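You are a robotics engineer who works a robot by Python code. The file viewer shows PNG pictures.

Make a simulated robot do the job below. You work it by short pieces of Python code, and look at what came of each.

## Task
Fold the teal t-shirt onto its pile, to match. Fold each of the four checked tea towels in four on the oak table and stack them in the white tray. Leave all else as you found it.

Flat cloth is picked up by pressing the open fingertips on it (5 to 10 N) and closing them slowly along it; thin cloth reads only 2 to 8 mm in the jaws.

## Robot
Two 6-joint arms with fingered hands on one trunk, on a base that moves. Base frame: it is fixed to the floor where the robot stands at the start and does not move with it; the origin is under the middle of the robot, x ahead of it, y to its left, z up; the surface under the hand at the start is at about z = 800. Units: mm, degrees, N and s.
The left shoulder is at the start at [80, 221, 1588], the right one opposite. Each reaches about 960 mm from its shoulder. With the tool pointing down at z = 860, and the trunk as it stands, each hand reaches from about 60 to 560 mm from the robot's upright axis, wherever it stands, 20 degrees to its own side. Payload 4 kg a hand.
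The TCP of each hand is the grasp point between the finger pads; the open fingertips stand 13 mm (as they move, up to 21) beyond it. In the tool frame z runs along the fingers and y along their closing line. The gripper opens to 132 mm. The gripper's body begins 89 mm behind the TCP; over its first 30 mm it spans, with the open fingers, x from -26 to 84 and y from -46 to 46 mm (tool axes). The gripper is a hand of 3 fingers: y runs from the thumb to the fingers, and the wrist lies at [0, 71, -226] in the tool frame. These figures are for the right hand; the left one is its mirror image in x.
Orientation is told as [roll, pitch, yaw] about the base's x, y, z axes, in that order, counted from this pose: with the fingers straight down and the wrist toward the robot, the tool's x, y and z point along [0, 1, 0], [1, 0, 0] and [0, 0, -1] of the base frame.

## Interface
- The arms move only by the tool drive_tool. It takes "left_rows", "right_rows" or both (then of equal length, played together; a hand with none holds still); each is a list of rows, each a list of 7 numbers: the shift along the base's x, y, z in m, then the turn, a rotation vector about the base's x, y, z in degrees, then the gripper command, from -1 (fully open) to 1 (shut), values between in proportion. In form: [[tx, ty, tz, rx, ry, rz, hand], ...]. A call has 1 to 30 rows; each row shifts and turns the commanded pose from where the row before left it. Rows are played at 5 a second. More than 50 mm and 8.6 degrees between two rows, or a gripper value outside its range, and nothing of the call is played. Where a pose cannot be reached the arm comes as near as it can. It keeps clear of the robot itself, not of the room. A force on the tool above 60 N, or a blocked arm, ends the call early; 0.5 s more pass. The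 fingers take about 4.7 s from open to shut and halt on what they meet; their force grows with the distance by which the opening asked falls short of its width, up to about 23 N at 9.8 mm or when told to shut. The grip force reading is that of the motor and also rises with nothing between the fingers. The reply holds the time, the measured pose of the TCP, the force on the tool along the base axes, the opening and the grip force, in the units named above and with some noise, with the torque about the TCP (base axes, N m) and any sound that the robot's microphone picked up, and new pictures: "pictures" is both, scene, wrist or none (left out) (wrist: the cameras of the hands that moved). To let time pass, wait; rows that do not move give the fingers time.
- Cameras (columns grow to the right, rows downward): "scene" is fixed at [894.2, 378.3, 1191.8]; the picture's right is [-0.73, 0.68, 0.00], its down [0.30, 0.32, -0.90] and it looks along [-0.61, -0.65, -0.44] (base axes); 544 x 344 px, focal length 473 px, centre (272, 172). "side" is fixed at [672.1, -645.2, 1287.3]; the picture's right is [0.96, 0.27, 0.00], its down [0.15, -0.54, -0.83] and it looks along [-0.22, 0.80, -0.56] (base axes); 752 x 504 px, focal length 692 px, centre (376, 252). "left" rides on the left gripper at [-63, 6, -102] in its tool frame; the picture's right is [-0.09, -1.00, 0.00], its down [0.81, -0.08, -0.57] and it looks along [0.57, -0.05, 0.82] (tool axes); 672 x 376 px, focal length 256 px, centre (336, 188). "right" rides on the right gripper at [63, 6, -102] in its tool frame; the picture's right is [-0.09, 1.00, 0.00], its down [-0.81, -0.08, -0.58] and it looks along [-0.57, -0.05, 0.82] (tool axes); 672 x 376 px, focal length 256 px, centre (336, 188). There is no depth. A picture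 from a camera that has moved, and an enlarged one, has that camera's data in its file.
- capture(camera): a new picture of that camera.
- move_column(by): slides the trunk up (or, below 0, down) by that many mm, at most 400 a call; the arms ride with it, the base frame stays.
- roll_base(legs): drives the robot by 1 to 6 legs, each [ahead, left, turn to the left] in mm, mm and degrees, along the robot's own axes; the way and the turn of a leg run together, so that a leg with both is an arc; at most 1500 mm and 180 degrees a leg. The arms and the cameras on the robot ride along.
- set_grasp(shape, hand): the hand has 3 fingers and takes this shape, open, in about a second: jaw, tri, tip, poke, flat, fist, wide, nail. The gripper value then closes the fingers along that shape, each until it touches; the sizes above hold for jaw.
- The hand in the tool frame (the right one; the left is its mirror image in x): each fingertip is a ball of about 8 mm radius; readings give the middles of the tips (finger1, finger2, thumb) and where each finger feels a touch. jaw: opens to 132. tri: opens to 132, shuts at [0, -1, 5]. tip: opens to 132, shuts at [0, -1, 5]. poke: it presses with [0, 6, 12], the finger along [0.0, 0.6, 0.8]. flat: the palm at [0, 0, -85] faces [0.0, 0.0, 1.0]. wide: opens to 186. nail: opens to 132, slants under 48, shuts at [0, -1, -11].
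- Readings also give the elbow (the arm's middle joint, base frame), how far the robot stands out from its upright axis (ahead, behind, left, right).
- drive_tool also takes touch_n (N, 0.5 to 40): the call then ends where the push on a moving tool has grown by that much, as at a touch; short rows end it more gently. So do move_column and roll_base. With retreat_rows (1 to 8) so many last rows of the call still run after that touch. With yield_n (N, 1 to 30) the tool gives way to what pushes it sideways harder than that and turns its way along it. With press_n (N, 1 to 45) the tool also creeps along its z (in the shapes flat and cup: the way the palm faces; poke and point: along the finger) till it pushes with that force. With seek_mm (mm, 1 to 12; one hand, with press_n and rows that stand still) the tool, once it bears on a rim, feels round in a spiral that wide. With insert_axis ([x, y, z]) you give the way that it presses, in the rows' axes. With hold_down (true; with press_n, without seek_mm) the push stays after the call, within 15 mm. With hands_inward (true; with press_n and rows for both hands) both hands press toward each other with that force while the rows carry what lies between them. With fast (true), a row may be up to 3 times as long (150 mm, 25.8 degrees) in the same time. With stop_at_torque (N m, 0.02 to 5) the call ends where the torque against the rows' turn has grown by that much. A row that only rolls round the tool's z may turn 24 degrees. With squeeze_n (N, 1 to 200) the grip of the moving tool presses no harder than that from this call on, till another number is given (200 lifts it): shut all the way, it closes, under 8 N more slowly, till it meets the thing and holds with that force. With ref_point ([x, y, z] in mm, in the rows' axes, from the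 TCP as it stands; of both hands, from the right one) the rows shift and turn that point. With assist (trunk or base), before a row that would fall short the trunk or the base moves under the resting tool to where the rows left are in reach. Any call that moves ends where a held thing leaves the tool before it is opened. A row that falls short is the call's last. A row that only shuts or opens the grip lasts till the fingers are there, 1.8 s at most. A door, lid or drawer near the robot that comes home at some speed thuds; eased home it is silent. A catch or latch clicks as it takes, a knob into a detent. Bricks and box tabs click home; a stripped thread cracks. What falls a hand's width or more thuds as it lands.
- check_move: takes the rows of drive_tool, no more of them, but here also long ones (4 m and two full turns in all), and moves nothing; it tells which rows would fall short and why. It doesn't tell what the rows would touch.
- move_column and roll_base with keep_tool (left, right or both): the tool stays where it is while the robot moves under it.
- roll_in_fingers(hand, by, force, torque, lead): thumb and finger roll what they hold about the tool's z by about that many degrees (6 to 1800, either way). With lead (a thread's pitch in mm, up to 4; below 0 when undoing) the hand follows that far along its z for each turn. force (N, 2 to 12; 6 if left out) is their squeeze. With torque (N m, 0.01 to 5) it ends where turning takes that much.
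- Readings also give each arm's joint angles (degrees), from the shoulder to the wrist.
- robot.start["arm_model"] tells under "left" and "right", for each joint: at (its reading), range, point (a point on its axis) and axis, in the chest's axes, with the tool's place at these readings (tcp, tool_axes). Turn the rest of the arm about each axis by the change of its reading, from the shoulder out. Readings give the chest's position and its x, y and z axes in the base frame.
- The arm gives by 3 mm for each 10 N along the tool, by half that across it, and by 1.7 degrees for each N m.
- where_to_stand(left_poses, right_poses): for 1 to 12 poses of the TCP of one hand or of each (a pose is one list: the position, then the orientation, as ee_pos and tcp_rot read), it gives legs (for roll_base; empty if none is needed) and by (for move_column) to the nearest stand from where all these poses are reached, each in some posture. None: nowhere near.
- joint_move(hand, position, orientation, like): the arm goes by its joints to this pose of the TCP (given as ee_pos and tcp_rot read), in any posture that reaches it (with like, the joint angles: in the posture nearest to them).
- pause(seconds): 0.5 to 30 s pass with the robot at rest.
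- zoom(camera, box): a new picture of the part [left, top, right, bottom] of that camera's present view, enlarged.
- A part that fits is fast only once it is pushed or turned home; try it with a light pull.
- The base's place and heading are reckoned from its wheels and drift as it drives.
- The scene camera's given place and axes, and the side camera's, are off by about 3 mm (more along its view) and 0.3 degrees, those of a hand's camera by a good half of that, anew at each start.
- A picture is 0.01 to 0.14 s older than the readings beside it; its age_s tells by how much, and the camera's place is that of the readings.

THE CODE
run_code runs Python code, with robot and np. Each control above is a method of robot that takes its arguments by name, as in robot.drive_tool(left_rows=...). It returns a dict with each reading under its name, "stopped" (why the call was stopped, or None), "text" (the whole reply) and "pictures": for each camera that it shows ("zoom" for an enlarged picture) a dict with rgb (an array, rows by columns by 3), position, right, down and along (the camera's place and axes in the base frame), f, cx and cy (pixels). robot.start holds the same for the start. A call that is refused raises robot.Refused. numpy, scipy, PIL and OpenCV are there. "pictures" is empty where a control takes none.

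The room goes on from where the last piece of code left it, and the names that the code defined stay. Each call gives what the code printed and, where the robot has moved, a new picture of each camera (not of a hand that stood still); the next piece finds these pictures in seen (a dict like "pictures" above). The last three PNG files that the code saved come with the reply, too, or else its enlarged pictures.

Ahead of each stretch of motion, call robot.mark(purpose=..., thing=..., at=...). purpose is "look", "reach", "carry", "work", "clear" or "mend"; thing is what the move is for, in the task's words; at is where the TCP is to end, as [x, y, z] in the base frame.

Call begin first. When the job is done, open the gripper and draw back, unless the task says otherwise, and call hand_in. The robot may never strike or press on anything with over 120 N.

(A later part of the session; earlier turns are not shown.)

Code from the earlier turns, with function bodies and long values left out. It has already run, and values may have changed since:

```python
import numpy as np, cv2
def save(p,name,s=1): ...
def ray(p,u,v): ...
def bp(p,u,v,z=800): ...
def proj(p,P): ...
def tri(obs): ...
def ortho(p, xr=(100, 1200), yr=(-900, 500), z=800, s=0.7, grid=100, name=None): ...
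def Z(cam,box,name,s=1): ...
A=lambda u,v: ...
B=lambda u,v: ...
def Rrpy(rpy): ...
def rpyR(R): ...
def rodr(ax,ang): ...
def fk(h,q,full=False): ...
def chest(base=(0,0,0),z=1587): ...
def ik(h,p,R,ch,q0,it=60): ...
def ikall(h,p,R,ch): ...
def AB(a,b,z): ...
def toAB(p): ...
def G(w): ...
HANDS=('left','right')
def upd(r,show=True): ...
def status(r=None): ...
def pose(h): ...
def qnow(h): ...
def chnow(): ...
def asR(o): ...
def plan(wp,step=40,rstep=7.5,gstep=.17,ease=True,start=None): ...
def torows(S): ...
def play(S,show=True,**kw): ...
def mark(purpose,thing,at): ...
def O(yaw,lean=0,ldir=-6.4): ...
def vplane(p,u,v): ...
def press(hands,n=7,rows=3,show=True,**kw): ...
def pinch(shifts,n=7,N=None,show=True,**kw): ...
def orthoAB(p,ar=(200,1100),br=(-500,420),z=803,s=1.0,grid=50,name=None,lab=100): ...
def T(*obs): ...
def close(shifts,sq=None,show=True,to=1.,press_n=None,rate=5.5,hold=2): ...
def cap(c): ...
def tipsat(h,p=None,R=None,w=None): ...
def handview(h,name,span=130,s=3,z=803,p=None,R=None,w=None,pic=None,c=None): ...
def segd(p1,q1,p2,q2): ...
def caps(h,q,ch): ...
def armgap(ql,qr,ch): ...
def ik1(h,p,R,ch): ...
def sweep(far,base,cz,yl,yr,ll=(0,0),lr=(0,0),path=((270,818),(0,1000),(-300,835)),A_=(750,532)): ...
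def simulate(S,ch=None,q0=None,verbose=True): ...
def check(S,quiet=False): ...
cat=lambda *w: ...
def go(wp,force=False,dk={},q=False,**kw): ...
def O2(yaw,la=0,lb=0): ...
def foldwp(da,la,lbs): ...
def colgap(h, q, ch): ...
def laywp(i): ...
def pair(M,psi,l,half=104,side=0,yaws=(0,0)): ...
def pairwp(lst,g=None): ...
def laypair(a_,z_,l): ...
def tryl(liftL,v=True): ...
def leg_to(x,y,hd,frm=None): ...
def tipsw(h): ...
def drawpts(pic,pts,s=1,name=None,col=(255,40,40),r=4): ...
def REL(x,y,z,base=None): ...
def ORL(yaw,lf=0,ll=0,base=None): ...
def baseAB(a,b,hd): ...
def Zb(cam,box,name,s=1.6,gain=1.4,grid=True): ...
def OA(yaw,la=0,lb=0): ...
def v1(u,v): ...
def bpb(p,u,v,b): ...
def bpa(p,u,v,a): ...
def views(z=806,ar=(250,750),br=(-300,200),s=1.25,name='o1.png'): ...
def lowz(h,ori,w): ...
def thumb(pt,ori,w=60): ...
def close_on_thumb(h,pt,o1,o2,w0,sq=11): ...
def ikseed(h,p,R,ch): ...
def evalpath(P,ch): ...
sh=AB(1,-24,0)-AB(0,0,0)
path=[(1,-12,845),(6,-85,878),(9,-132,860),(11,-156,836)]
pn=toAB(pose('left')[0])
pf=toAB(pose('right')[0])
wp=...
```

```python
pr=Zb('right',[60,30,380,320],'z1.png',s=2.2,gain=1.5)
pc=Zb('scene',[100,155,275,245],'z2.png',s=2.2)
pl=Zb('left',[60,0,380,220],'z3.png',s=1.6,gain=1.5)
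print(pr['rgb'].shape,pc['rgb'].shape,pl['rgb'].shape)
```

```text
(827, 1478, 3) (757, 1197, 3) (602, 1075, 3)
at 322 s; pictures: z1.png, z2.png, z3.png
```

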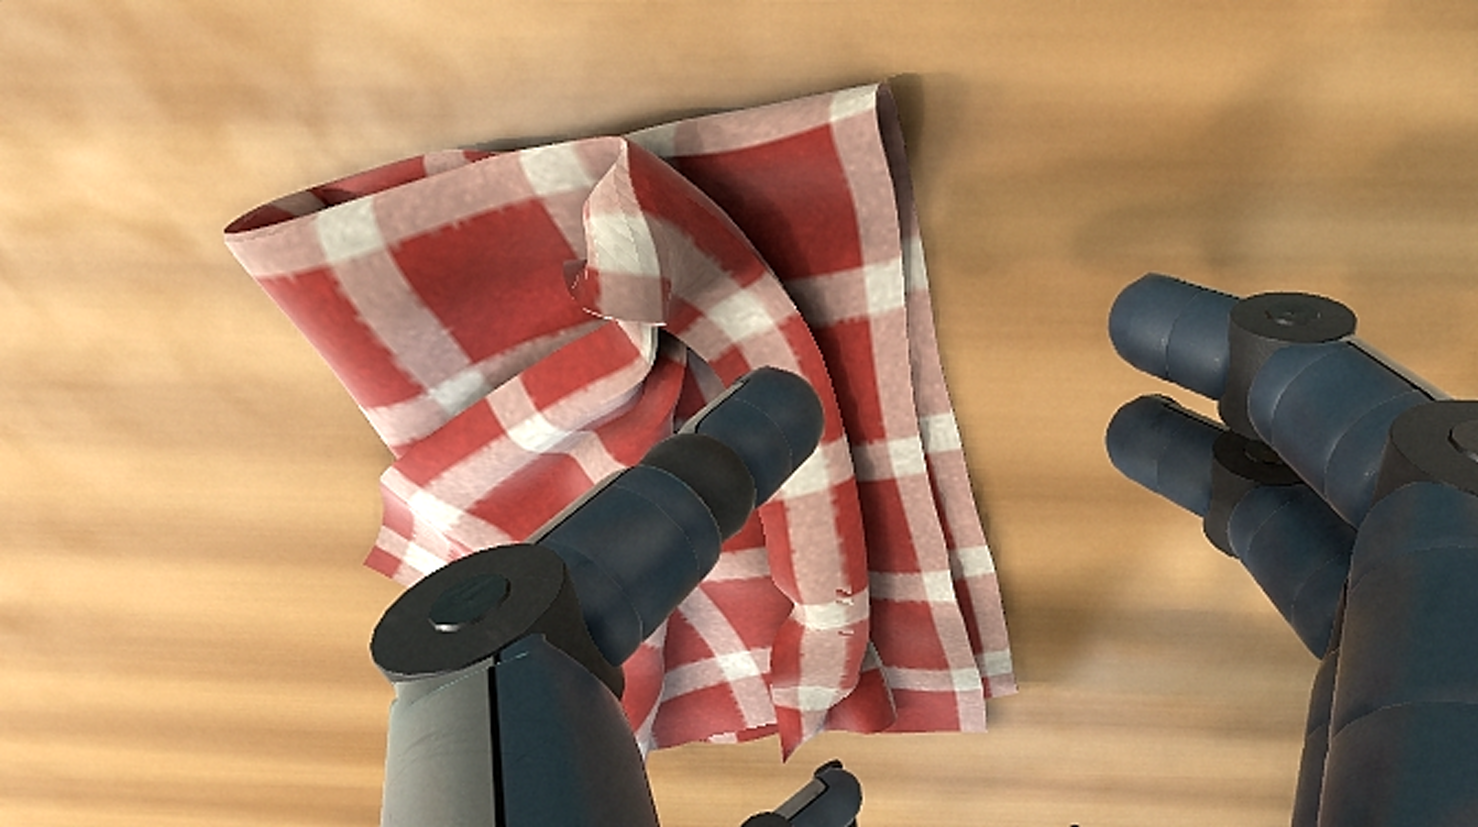

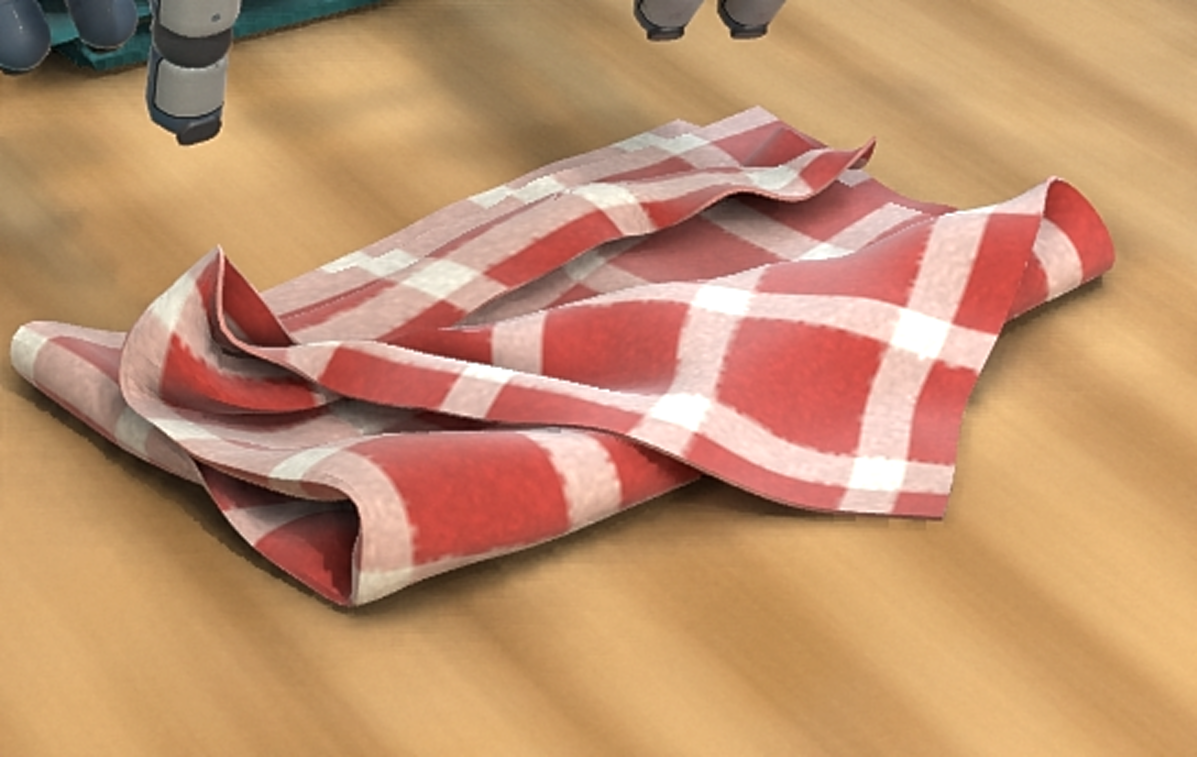

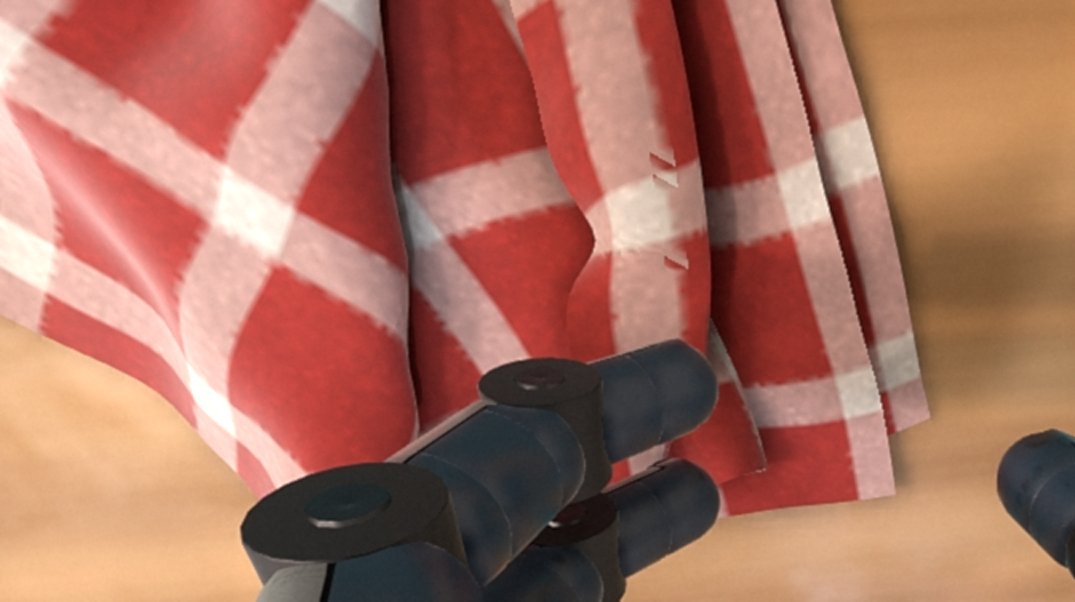

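```python
for a,b,z in [((1017,688),(680,120),803),((987,730),(757,107),805),((365,563),(945,518),803)]:
    print(toAB(bp(pr,*a,z)).round(1),toAB(bp(pc,*b,z)).round(1))
print(toAB(bp(pl,930,417,803)).round(1),toAB(bp(pl,894,494,805)).round(1))
OFF=np.zeros(3)
_cap0=lambda c: robot.capture(camera=c)['pictures'][c]
def shifted(p,cam):
    if cam in('scene','side'):
        p=dict(p); p['position']=np.array(p['position'],float)+OFF
    return p
def cap(c): return shifted(_cap0(c),c)
if '_Zb0' not in globals(): _Zb0=Zb
def Zb(cam,box,name,s=1.6,gain=1.4): return shifted(_Zb0(cam,box,name,s,gain),cam)
OFF=AB(3,-8,0)-AB(0,0,0)
pc2=shifted(pc,'scene')
print('far corner tip',T((pr,665,323),(pc2,219,247)))
print('far corner outer-layer side',T((pr,572,268),(pc2,215,335)))
print('far curl nose',T((pr,625,140),(pc2,122,385)))
print('inner corner',T((pr,787,762),(pc2,872,138)))
print('inner edge',T((pr,790,607),(pc2,640,235)),T((pr,772,690),(pc2,780,200)))
print('outer corner',T((pr,365,563),(pc2,945,518)))
print('outer side edge over nose',T((pr,382,478),(pc2,640,440)))
print('2nd crease far end',T((pr,226,233),(pc2,355,497)))
```

```text
[ 464.4 -283.9  803. ] [ 463.5 -273.3  803. ]
[ 442.4 -273.4  805. ] [ 443.7 -264.   805. ]
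[519.2 -65.4 803. ] [518.5 -51.4 803. ]
[ 463.2 -283.3  803. ] [ 443.  -272.1  805. ]
far corner tip (array([ 625.4, -206.3,  844. ]), [(0.4, -9.1), (6.4, -4.7)])
far corner outer-layer side (array([ 634.7, -185.2,  833.8]), [(0.1, -16.7), (12.8, -8.3)])
far curl nose (array([ 655.7, -196.4,  821.3]), [(0.1, -9.0), (7.1, -3.3)])
inner corner (array([ 450. , -202.6,  824.1]), [(0.1, -4.2), (2.1, -4.8)])
inner edge (array([ 515.6, -209.8,  812.7]), [(0.2, -6.4), (4.4, -6.6)]) (array([ 479.9, -199.7,  816.3]), [(0.2, -6.2), (3.7, -7.0)])
outer corner (array([518.3, -63.4, 800.7]), [(0.4, -2.8), (2.6, -3.5)])
outer side edge over nose (array([ 569.8, -106.5,  820.3]), [(0.7, -9.3), (7.8, -8.7)])
2nd crease far end (array([ 637.5, -107.9,  828.1]), [(-0.2, -4.8), (4.1, -2.8)])
at 322 s; pictures: none, as the robot has not moved
```

```python
OFF=AB(0,-10,0)-AB(0,0,0); pc2=shifted(pc,'scene')
print(T((pl,45,335),(pc2,975,385)),T((pl,235,470),(pc2,1030,240)))
mark('mend','red checked tea towel',AB(470,-125,840))
oL=OA(-68,10,-22); oF=OA(-85,4,0)
wp={'left':[(AB(455,-190,885),OA(20,22,-12),G(50)),(AB(455,-135,875),OA(-40,18,-20),G(50)),thumb(AB(455,-88,830),oL,50)],
    'right':[(AB(625,-240,880),oF,G(48)),(AB(632,-210,878),oF,G(44)),(AB(634,-198,868),oF,G(40))]}
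r=go(wp,step=30,rstep=8)
pl=Zb('left',[180,0,500,260],'z3.png',s=1.6,gain=1.5)
pr=Zb('right',[180,0,500,260],'z1.png',s=1.6,gain=1.5)
pc=Zb('scene',[100,155,300,260],'z2.png',s=2.2)
```

```text
(array([500., -88., 815.]), [(-5.8, 32.8), (-27.4, 14.2)]) (array([ 465.8, -119.3,  826.6]), [(-10.8, 46.3), (-36.4, 23.7)])
left n 20 maxerr 0.0@0 qmin [ -60.   -6.   83.   -5. -105.  -14.] qmax [-54.   4.  99.  30. -49. 127.] dq 9 elbow z 1130
right n 20 maxerr 0.0@19 qmin [   2.   -1.   90.   40. -101.   75.] qmax [ 13.   1.  93.  41. -91.  82.] dq 1 elbow z 1131
  arm gap 21@0
t 326.3 stopped None base [165.5, -51.2, -6.8] chest [168.5, -52.0, 1506.9]
  left [449.2, -165.6, 847.6] [0.9, -24.1, -74.7] F [-0.1, -0.5, 0.6] w 49.7 gf 0.1 q [ -54.   -6.   94.   -4. -104.  -14.]
  right [607.4, -266.9, 868.2] [4.1, -0.3, -91.5] F [0.1, -0.3, 0.1] w 42.5 gf 0.2 q [  2.  -1.  91.  40. -91.  82.]
    left joints allow a turn about the tool's z of [150.0, -180.0]
    right joints allow a turn about the tool's z of [80.0, -40.0]
at 326 s; pictures: scene, right, left, side, z3.png, z1.png, z2.png
```

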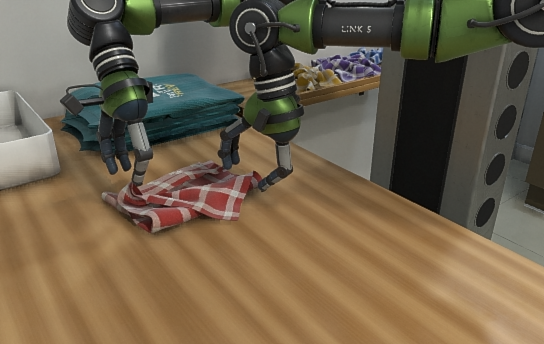

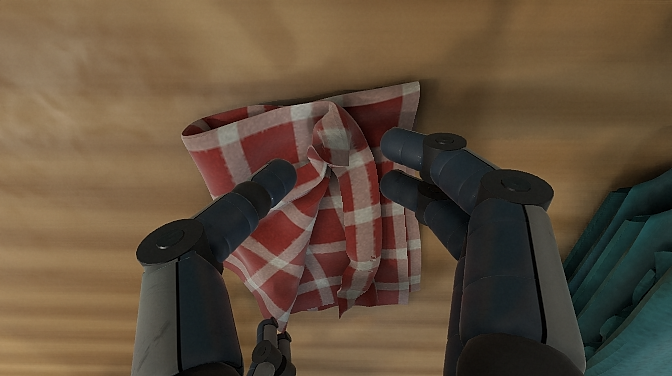

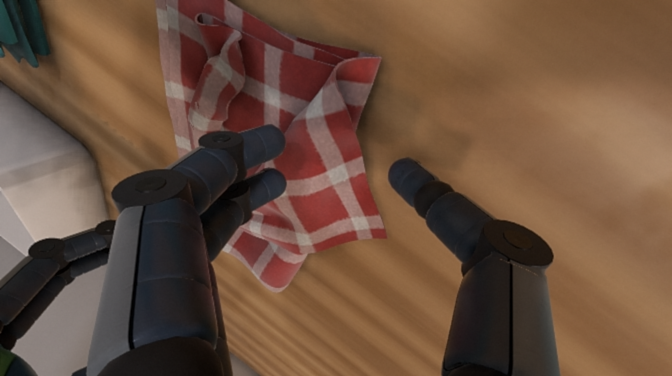

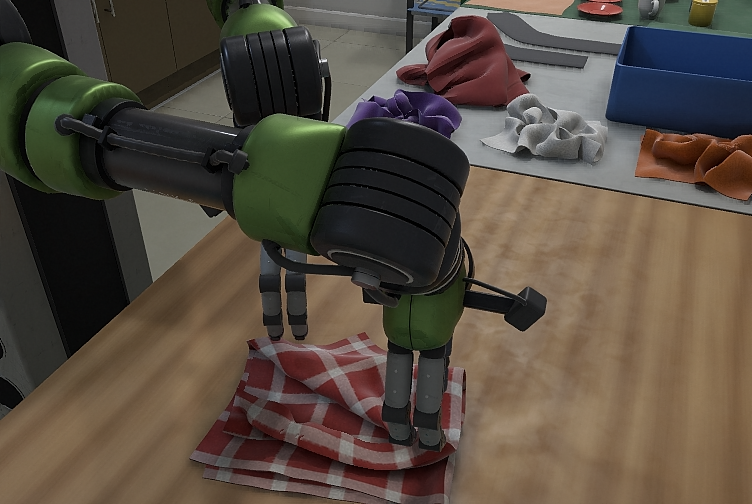

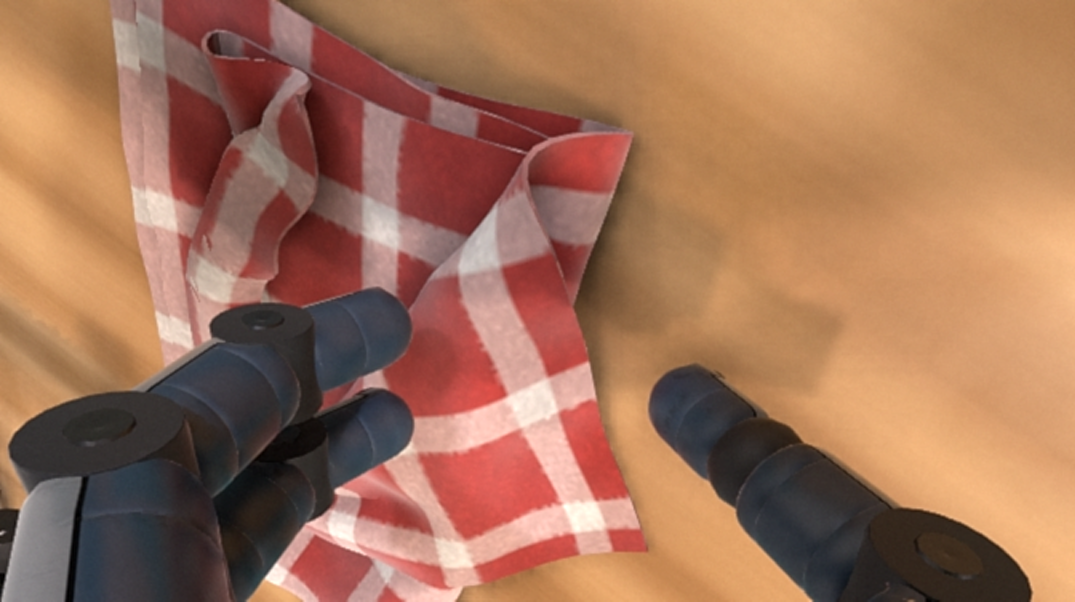

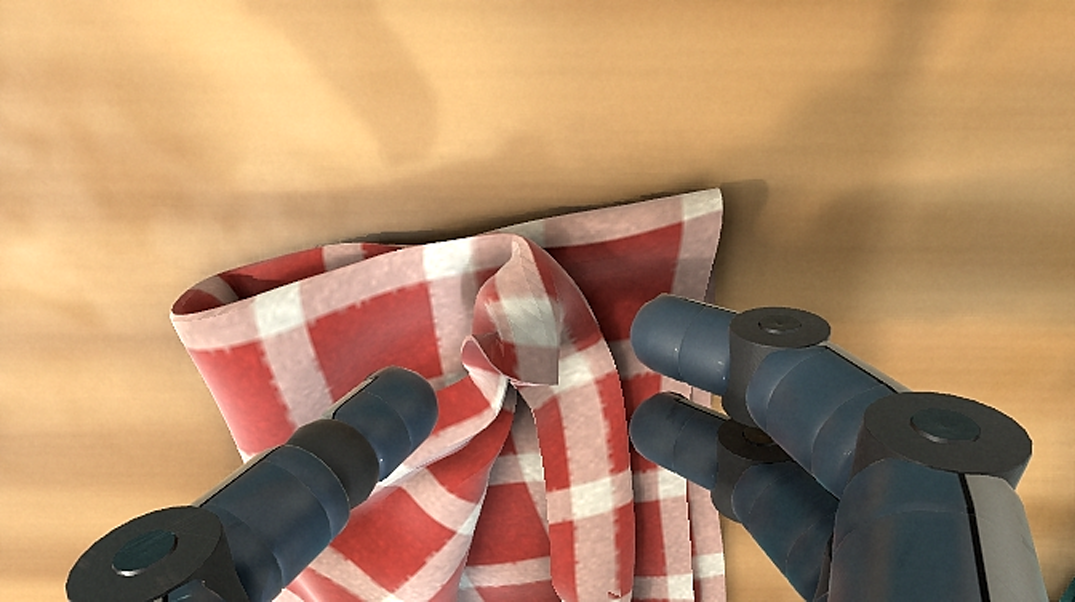

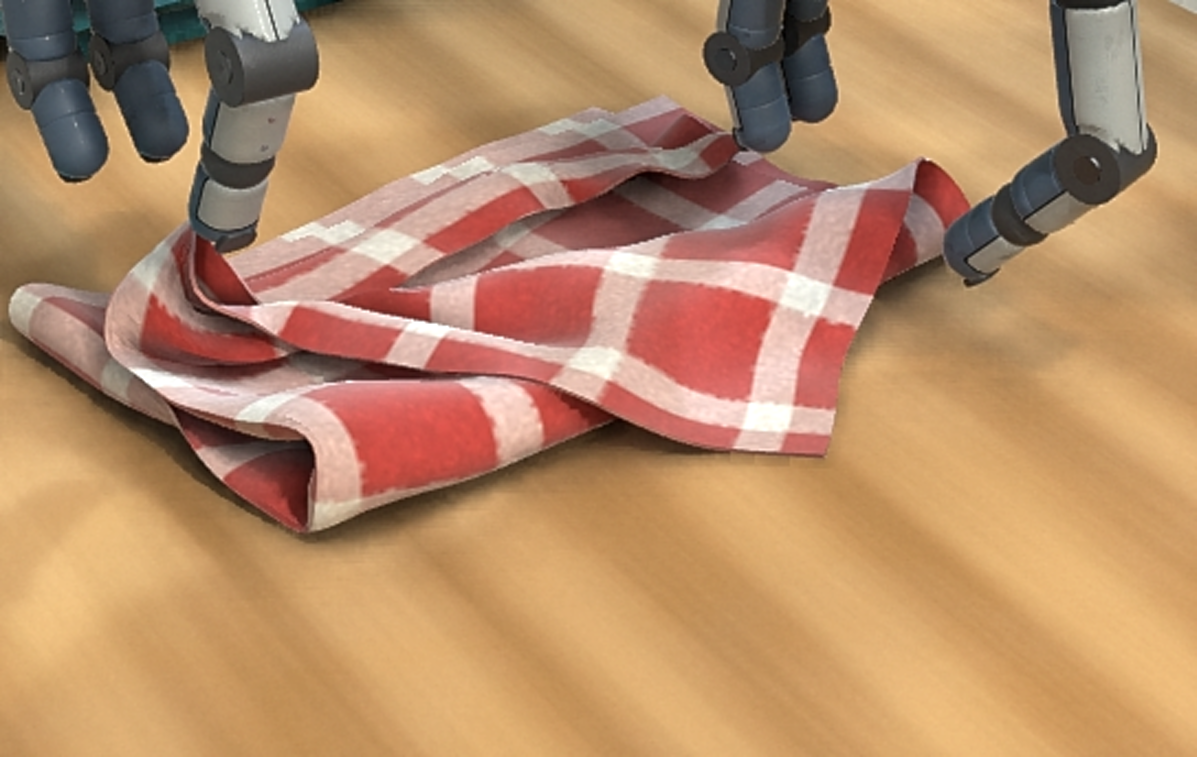

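```python
for n,a,b in [('tip',(648,550),(825,455)),('s1',(635,512),(836,420)),('s2',(592,380),(866,308)),('s3',(550,250),(905,200)),('loop top',(528,158),(920,160)),('white',(535,403),(803,293)),('white1',(588,518),(768,415))]:
    print(n,T((pl,*a),(pc,*b)))
print([toAB(bp(pl,*p,808)).round() for p in [(632,133),(600,230),(575,300)]])
print(T((pr,557,383),(pc,190,225)),T((pr,465,340),(pc,190,300)))
```

```text
tip (array([519.5, -61. , 803.8]), [(0.6, -0.2), (-0.7, -0.4)])
s1 (array([508.8, -72.4, 804.9]), [(1.3, -0.3), (-1.4, -0.7)])
s2 (array([ 475.7, -106.4,  811.8]), [(-1.1, 0.2), (1.0, 0.3)])
s3 (array([ 446.4, -129.3,  826.7]), [(-2.6, 0.6), (1.8, 0.8)])
loop top (array([ 432.4, -141. ,  830.4]), [(-5.5, 1.4), (3.4, 1.6)])
white (array([ 489.6, -115.6,  816.6]), [(-3.2, 0.7), (2.8, 1.5)])
white1 (array([522.3, -82.5, 805.9]), [(-1.8, 0.3), (1.9, 0.9)])
[array([ 423., -129.,  808.]), array([ 444., -125.,  808.]), array([ 462., -121.,  808.])]
(array([ 625. , -204.9,  843.6]), [(0.3, -3.7), (2.8, -2.2)]) (array([ 634.1, -182.2,  834.7]), [(0.6, -8.9), (7.3, -4.9)])
at 326 s; pictures: none, as the robot has not moved
```

```python
oL=OA(-22,28,-14)
wp={'left':[thumb(AB(445,-92,826),OA(-45,20,-18),60),thumb(AB(442,-105,814),oL,70)],
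    'right':[(AB(634,-197,852),oF,G(34)),(AB(634,-196,835),oF,G(32))]}
r=go(wp,step=14)
r=close({'right':[0,0,0]},sq=12)
pr=Zb('right',[200,40,470,260],'z1.png',s=1.5,gain=1.5)
pl=Zb('left',[180,0,500,260],'z3.png',s=1.5,gain=1.5)
pc=Zb('scene',[100,155,300,260],'z2.png',s=2.0)
```

```text
left n 8 maxerr 0.0@0 qmin [ -57.   -8.   94.   -5. -104.  -14.] qmax [-54.  -5.  95.   7. -92.  35.] dq 7 elbow z 1130
right n 8 maxerr 0.1@7 qmin [  2.  -1.  84.  40. -91.  78.] qmax [  2.   0.  91.  40. -87.  82.] dq 1 elbow z 1132
  arm gap 58@4
t 328.9 stopped None base [165.5, -51.2, -6.8] chest [168.5, -52.0, 1506.9]
  left [459.6, -170.1, 840.5] [-2.8, -31.1, -27.7] F [-0.2, 0.2, 1.5] w 69.8 gf 0.1 q [-57.  -8.  94.   7. -92.  35.]
  right [608.4, -265.8, 834.7] [4.1, -0.3, -91.5] F [0.6, -0.1, 0.0] w 32.6 gf 0.1 q [  2.  -0.  85.  40. -87.  78.]
    left joints allow a turn about the tool's z of [220.0, -110.0]
    right joints allow a turn about the tool's z of [80.0, -60.0]
t 331.8 stopped None base [165.5, -51.2, -6.8] chest [168.5, -52.0, 1506.9]
  left [459.6, -170.2, 840.5] [-2.8, -31.1, -27.7] F [0.0, -0.1, 1.4] w 69.8 gf 0.1 q [-57.  -8.  94.   7. -92.  35.]
  right [608.3, -265.8, 834.7] [4.1, -0.3, -91.5] F [0.7, -0.1, 0.2] w 11.3 gf 11.7 q [  2.  -0.  85.  40. -87.  78.]
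    left_mean force [-0.08, 0.12, 1.4]
    right_mean force [0.42, -0.06, 0.09]
    right joints allow a turn about the tool's z of [80.0, -60.0]
  tips right [[12.3, 12.4, 5.6], [-11.8, 8.0, 3.2], [0.4, -9.0, 0.2]]
at 332 s; pictures: scene, right, left, side, z1.png, z3.png, z2.png
```

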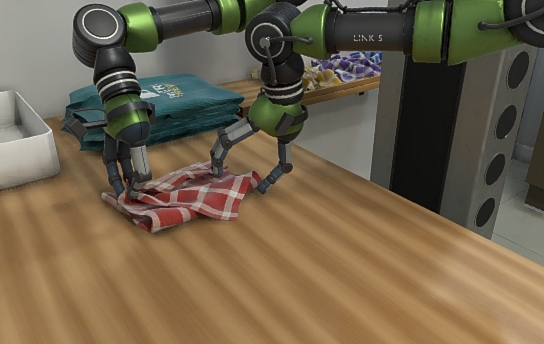

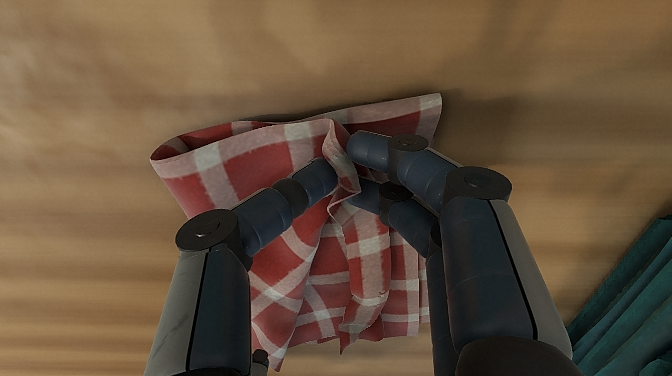

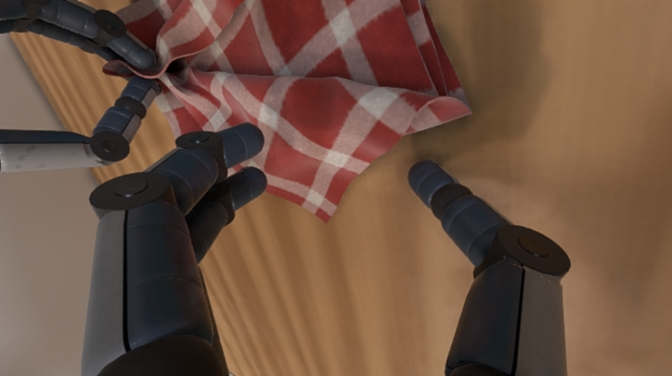

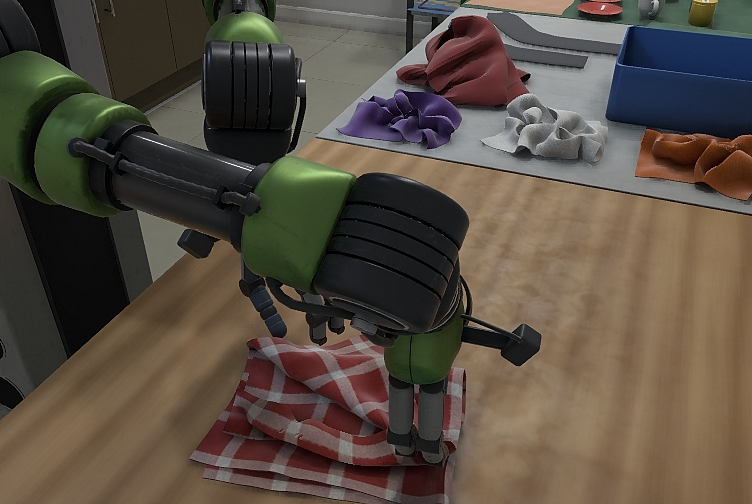

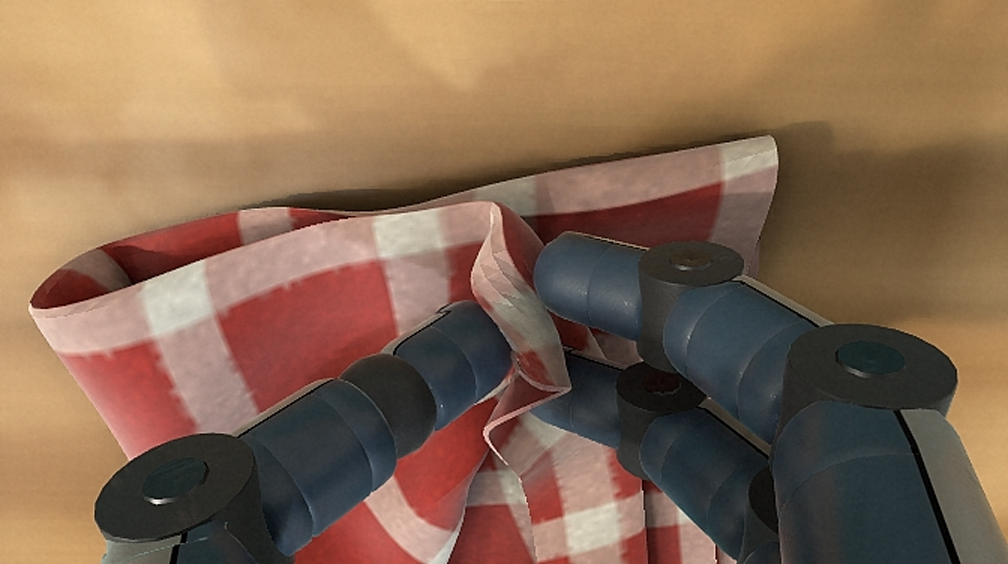

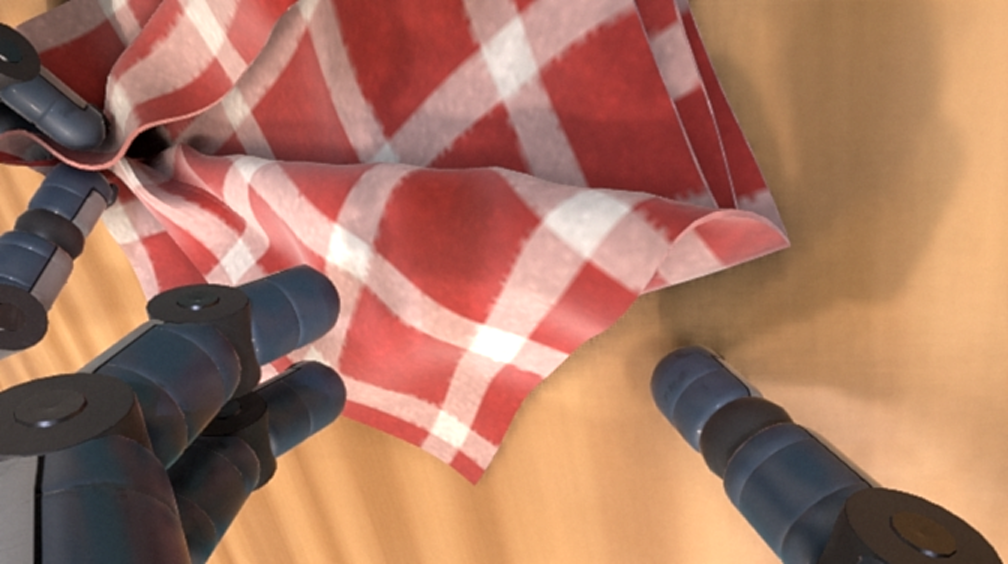

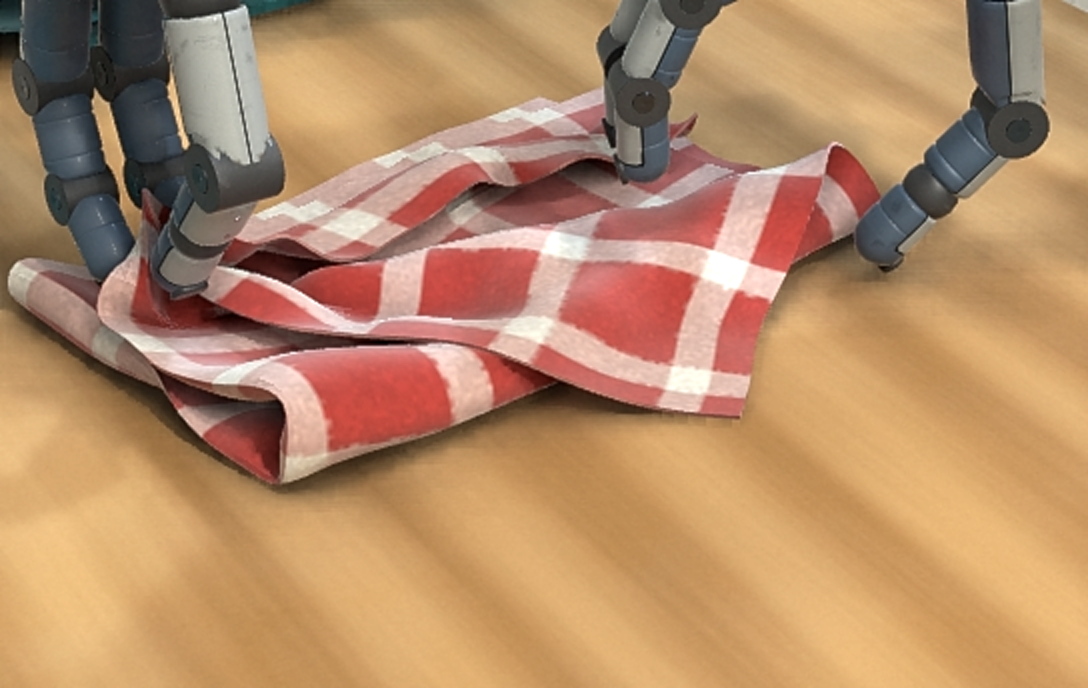

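```python
r=go({'left':[thumb(AB(458,-115,812),oL,70),thumb(AB(484,-119,812),oL,70),thumb(AB(498,-114,818),oL,70),thumb(AB(500,-118,838),oL,70)]},step=10)
pl=Zb('left',[180,0,500,260],'z3.png',s=1.5,gain=1.5)
pc=Zb('scene',[100,140,300,260],'z2.png',s=2.0)
```

```text
left n 10 maxerr 0.1@4 qmin [-57.  -8.  88.   6. -97.  28.] qmax [-50.  -1.  94.   7. -92.  34.] dq 2 elbow z 1130
  arm gap 36@8
t 334.3 stopped None base [165.5, -51.2, -6.8] chest [168.7, -52.3, 1506.9]
  left [515.3, -189.8, 863.5] [-2.8, -31.1, -27.7] F [-0.1, -0.1, 0.5] w 69.8 gf 0.0 q [-51.  -2.  92.   6. -97.  29.]
  right [608.3, -265.9, 834.6] [4.1, -0.3, -91.5] F [0.4, -0.1, 0.1] w 11.0 gf 11.8 q [  2.  -0.  85.  40. -87.  78.]
    left joints allow a turn about the tool's z of [210.0, -120.0]
at 334 s; pictures: scene, left, side, z3.png, z2.png
```

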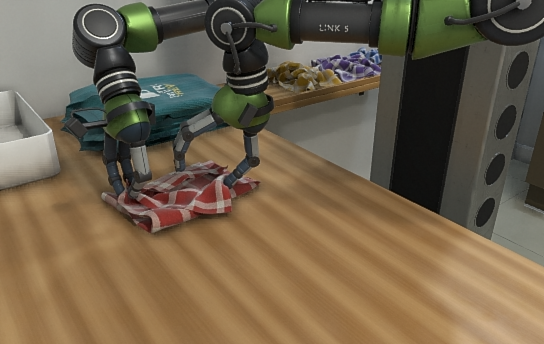

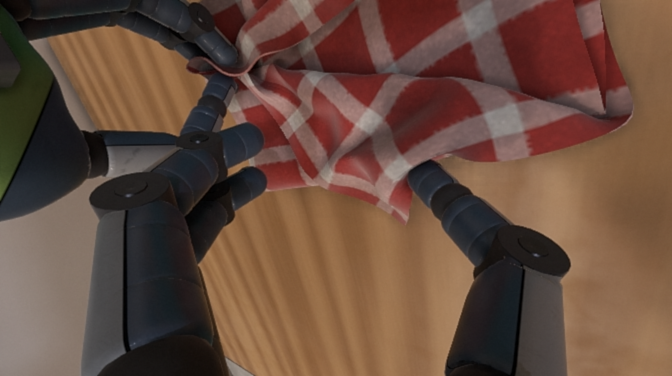

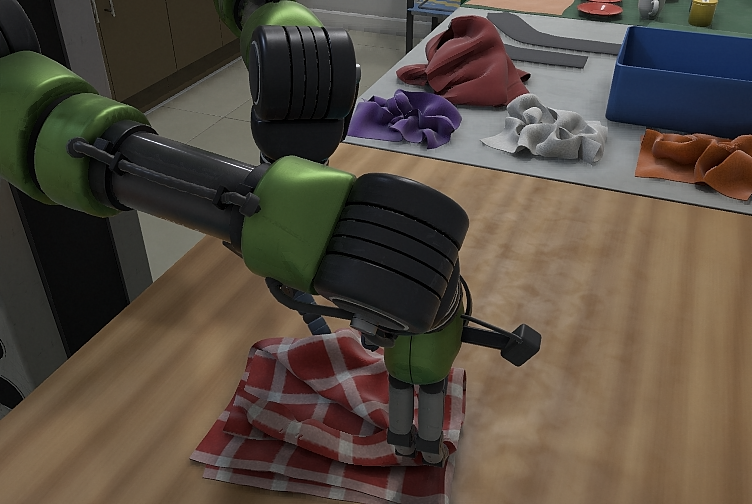

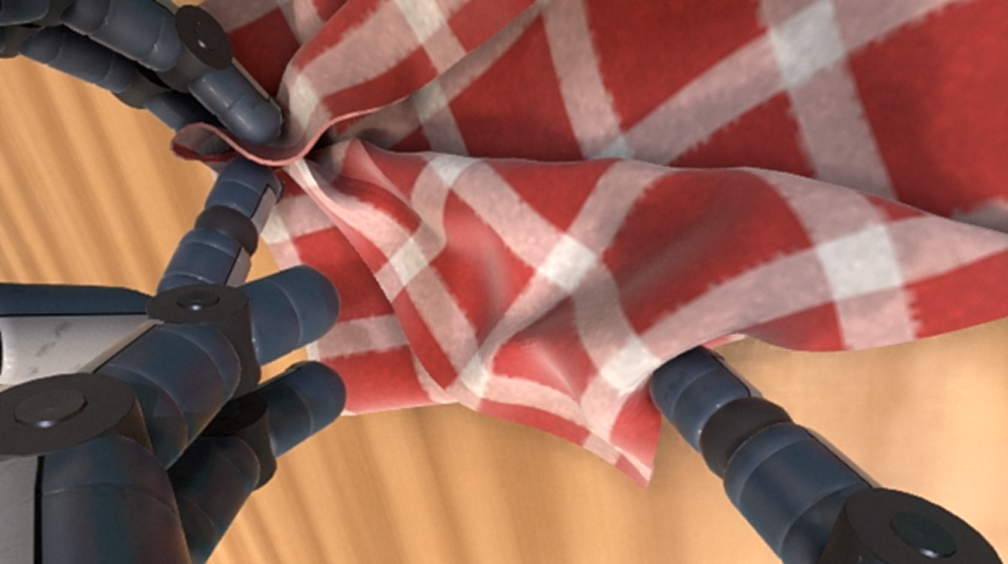

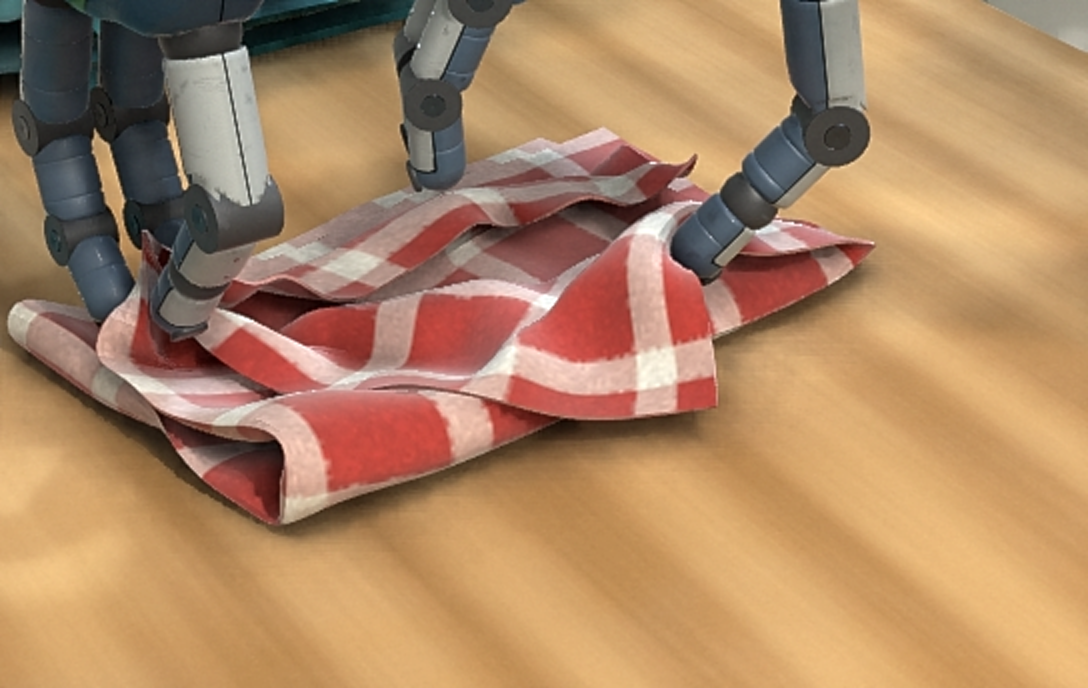

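```python
r=close_on_thumb('left',AB(503,-114,829),OA(-28,19,-12),OA(-30,17,-11),70)
pl=Zb('left',[180,0,500,260],'z3.png',s=1.5,gain=1.5)
pc=Zb('scene',[100,140,300,260],'z2.png',s=2.0)
```

```text
t 337.7 stopped None base [165.5, -51.2, -6.8] chest [168.8, -52.3, 1506.9]
  left [493.2, -173.4, 836.5] [-1.1, -20.5, -36.0] F [-0.1, -0.7, 1.0] w 0.0 gf 0.1 q [ -50.    1.   85.    8. -104.   21.]
  right [608.5, -265.7, 835.3] [3.8, -0.5, -91.1] F [0.1, -0.5, 0.1] w 11.0 gf 12.0 q [  1.   0.  85.  40. -87.  78.]
    left joints allow a turn about the tool's z of [190.0, -140.0]
0.0 10.8 [[-12.2, 6.6, 7.4], [12.3, 6.9, 5.5], [-0.6, -6.2, 5.3]]
at 339 s; pictures: scene, left, side, z3.png, z2.png
```

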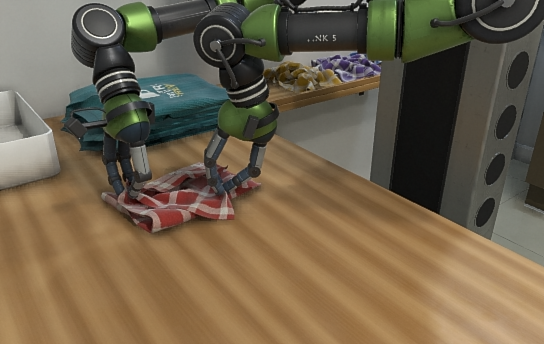

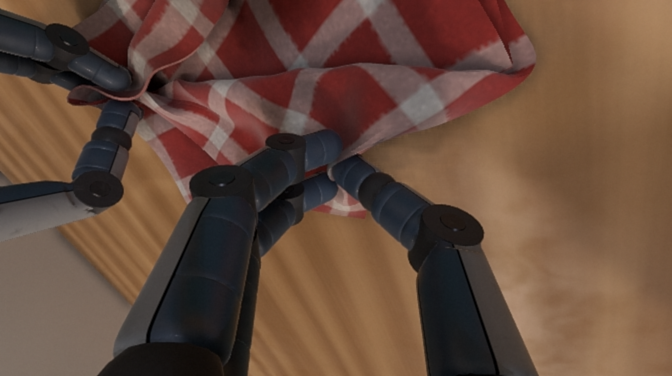

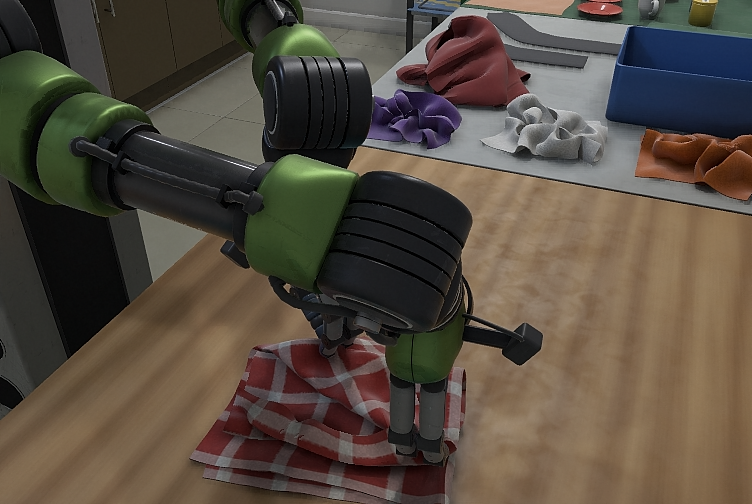

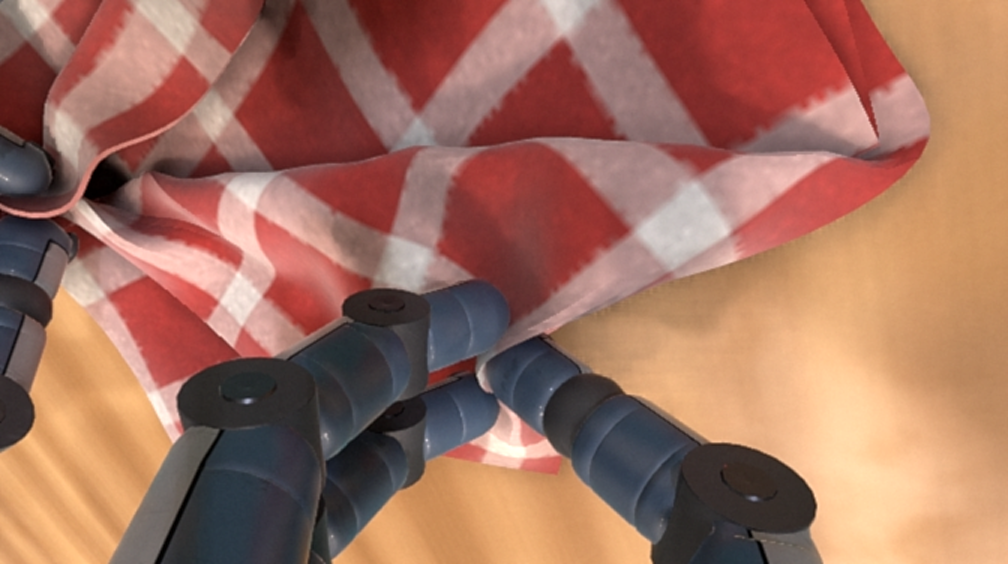

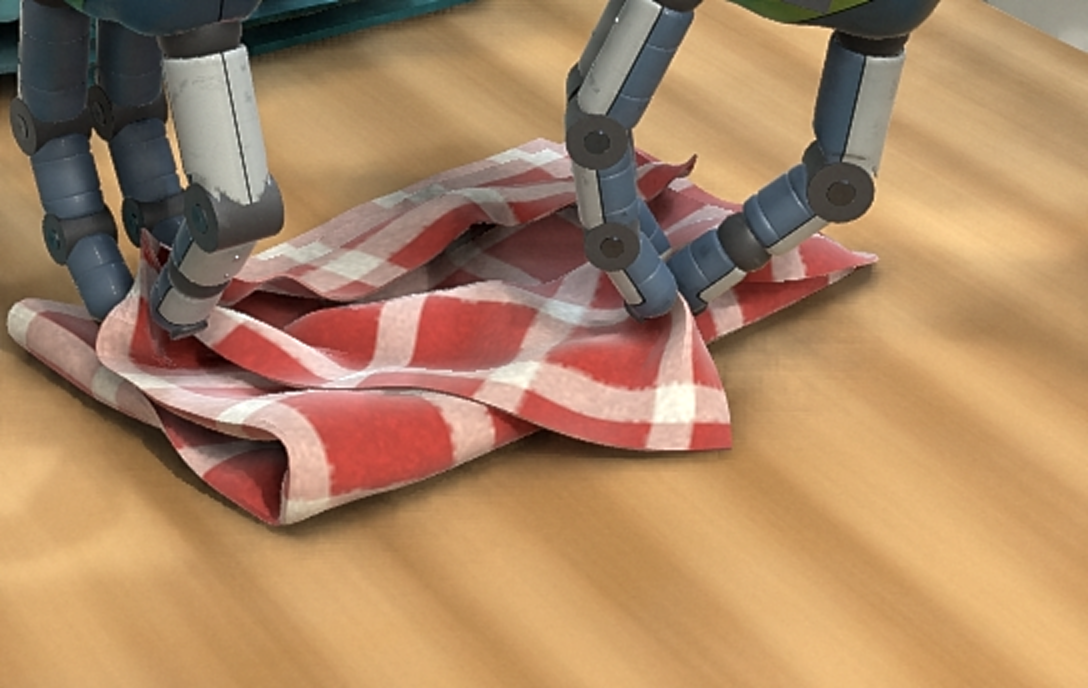

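```python
wp={'left':[(AB(492,-140,872),OA(-75,12,-10),None),(AB(455,-200,868),OA(-140,4,-8),None),(AB(446,-218,850),OA(-165,0,-8),None),(AB(450,-208,828),OA(-168,0,-6),None)],
    'right':[(AB(640,-208,845),oF,None),(AB(650,-232,842),OA(-85,2,-2),None),(AB(653,-240,835),OA(-85,2,-2),None),(AB(654,-242,832),OA(-85,2,-2),None)]}
r=go(wp,step=20,rstep=8)
pl=Zb('left',[120,0,560,300],'z3.png',s=1.5,gain=1.5)
pr=Zb('right',[120,30,500,330],'z1.png',s=1.5,gain=1.5)
pc=Zb('scene',[90,130,290,260],'z2.png',s=2.0)
```

```text
left n 20 maxerr 0.0@0 qmin [ -72.    1.   77.  -39. -115.  -86.] qmax [-49.   7.  87.   8. -75.  21.] dq 6 elbow z 1133
right n 20 maxerr 0.0@18 qmin [  1.   0.  78.  37. -91.  75.] qmax [  7.   5.  85.  40. -87.  79.] dq 1 elbow z 1133
  arm gap -41@15
NOT PLAYED
left hand would fall short: row 10, 11, 12, 13, 14, 15, 16, 17 (row 10: the arm would meet the other arm; short by 7.0 mm and 6.0 degrees; the last pose is in reach with the trunk moved by 50.0 mm; with assist the robot looks for a place from which the rows are in reach)
at 339 s; pictures: scene, side, z3.png, z1.png, z2.png
```

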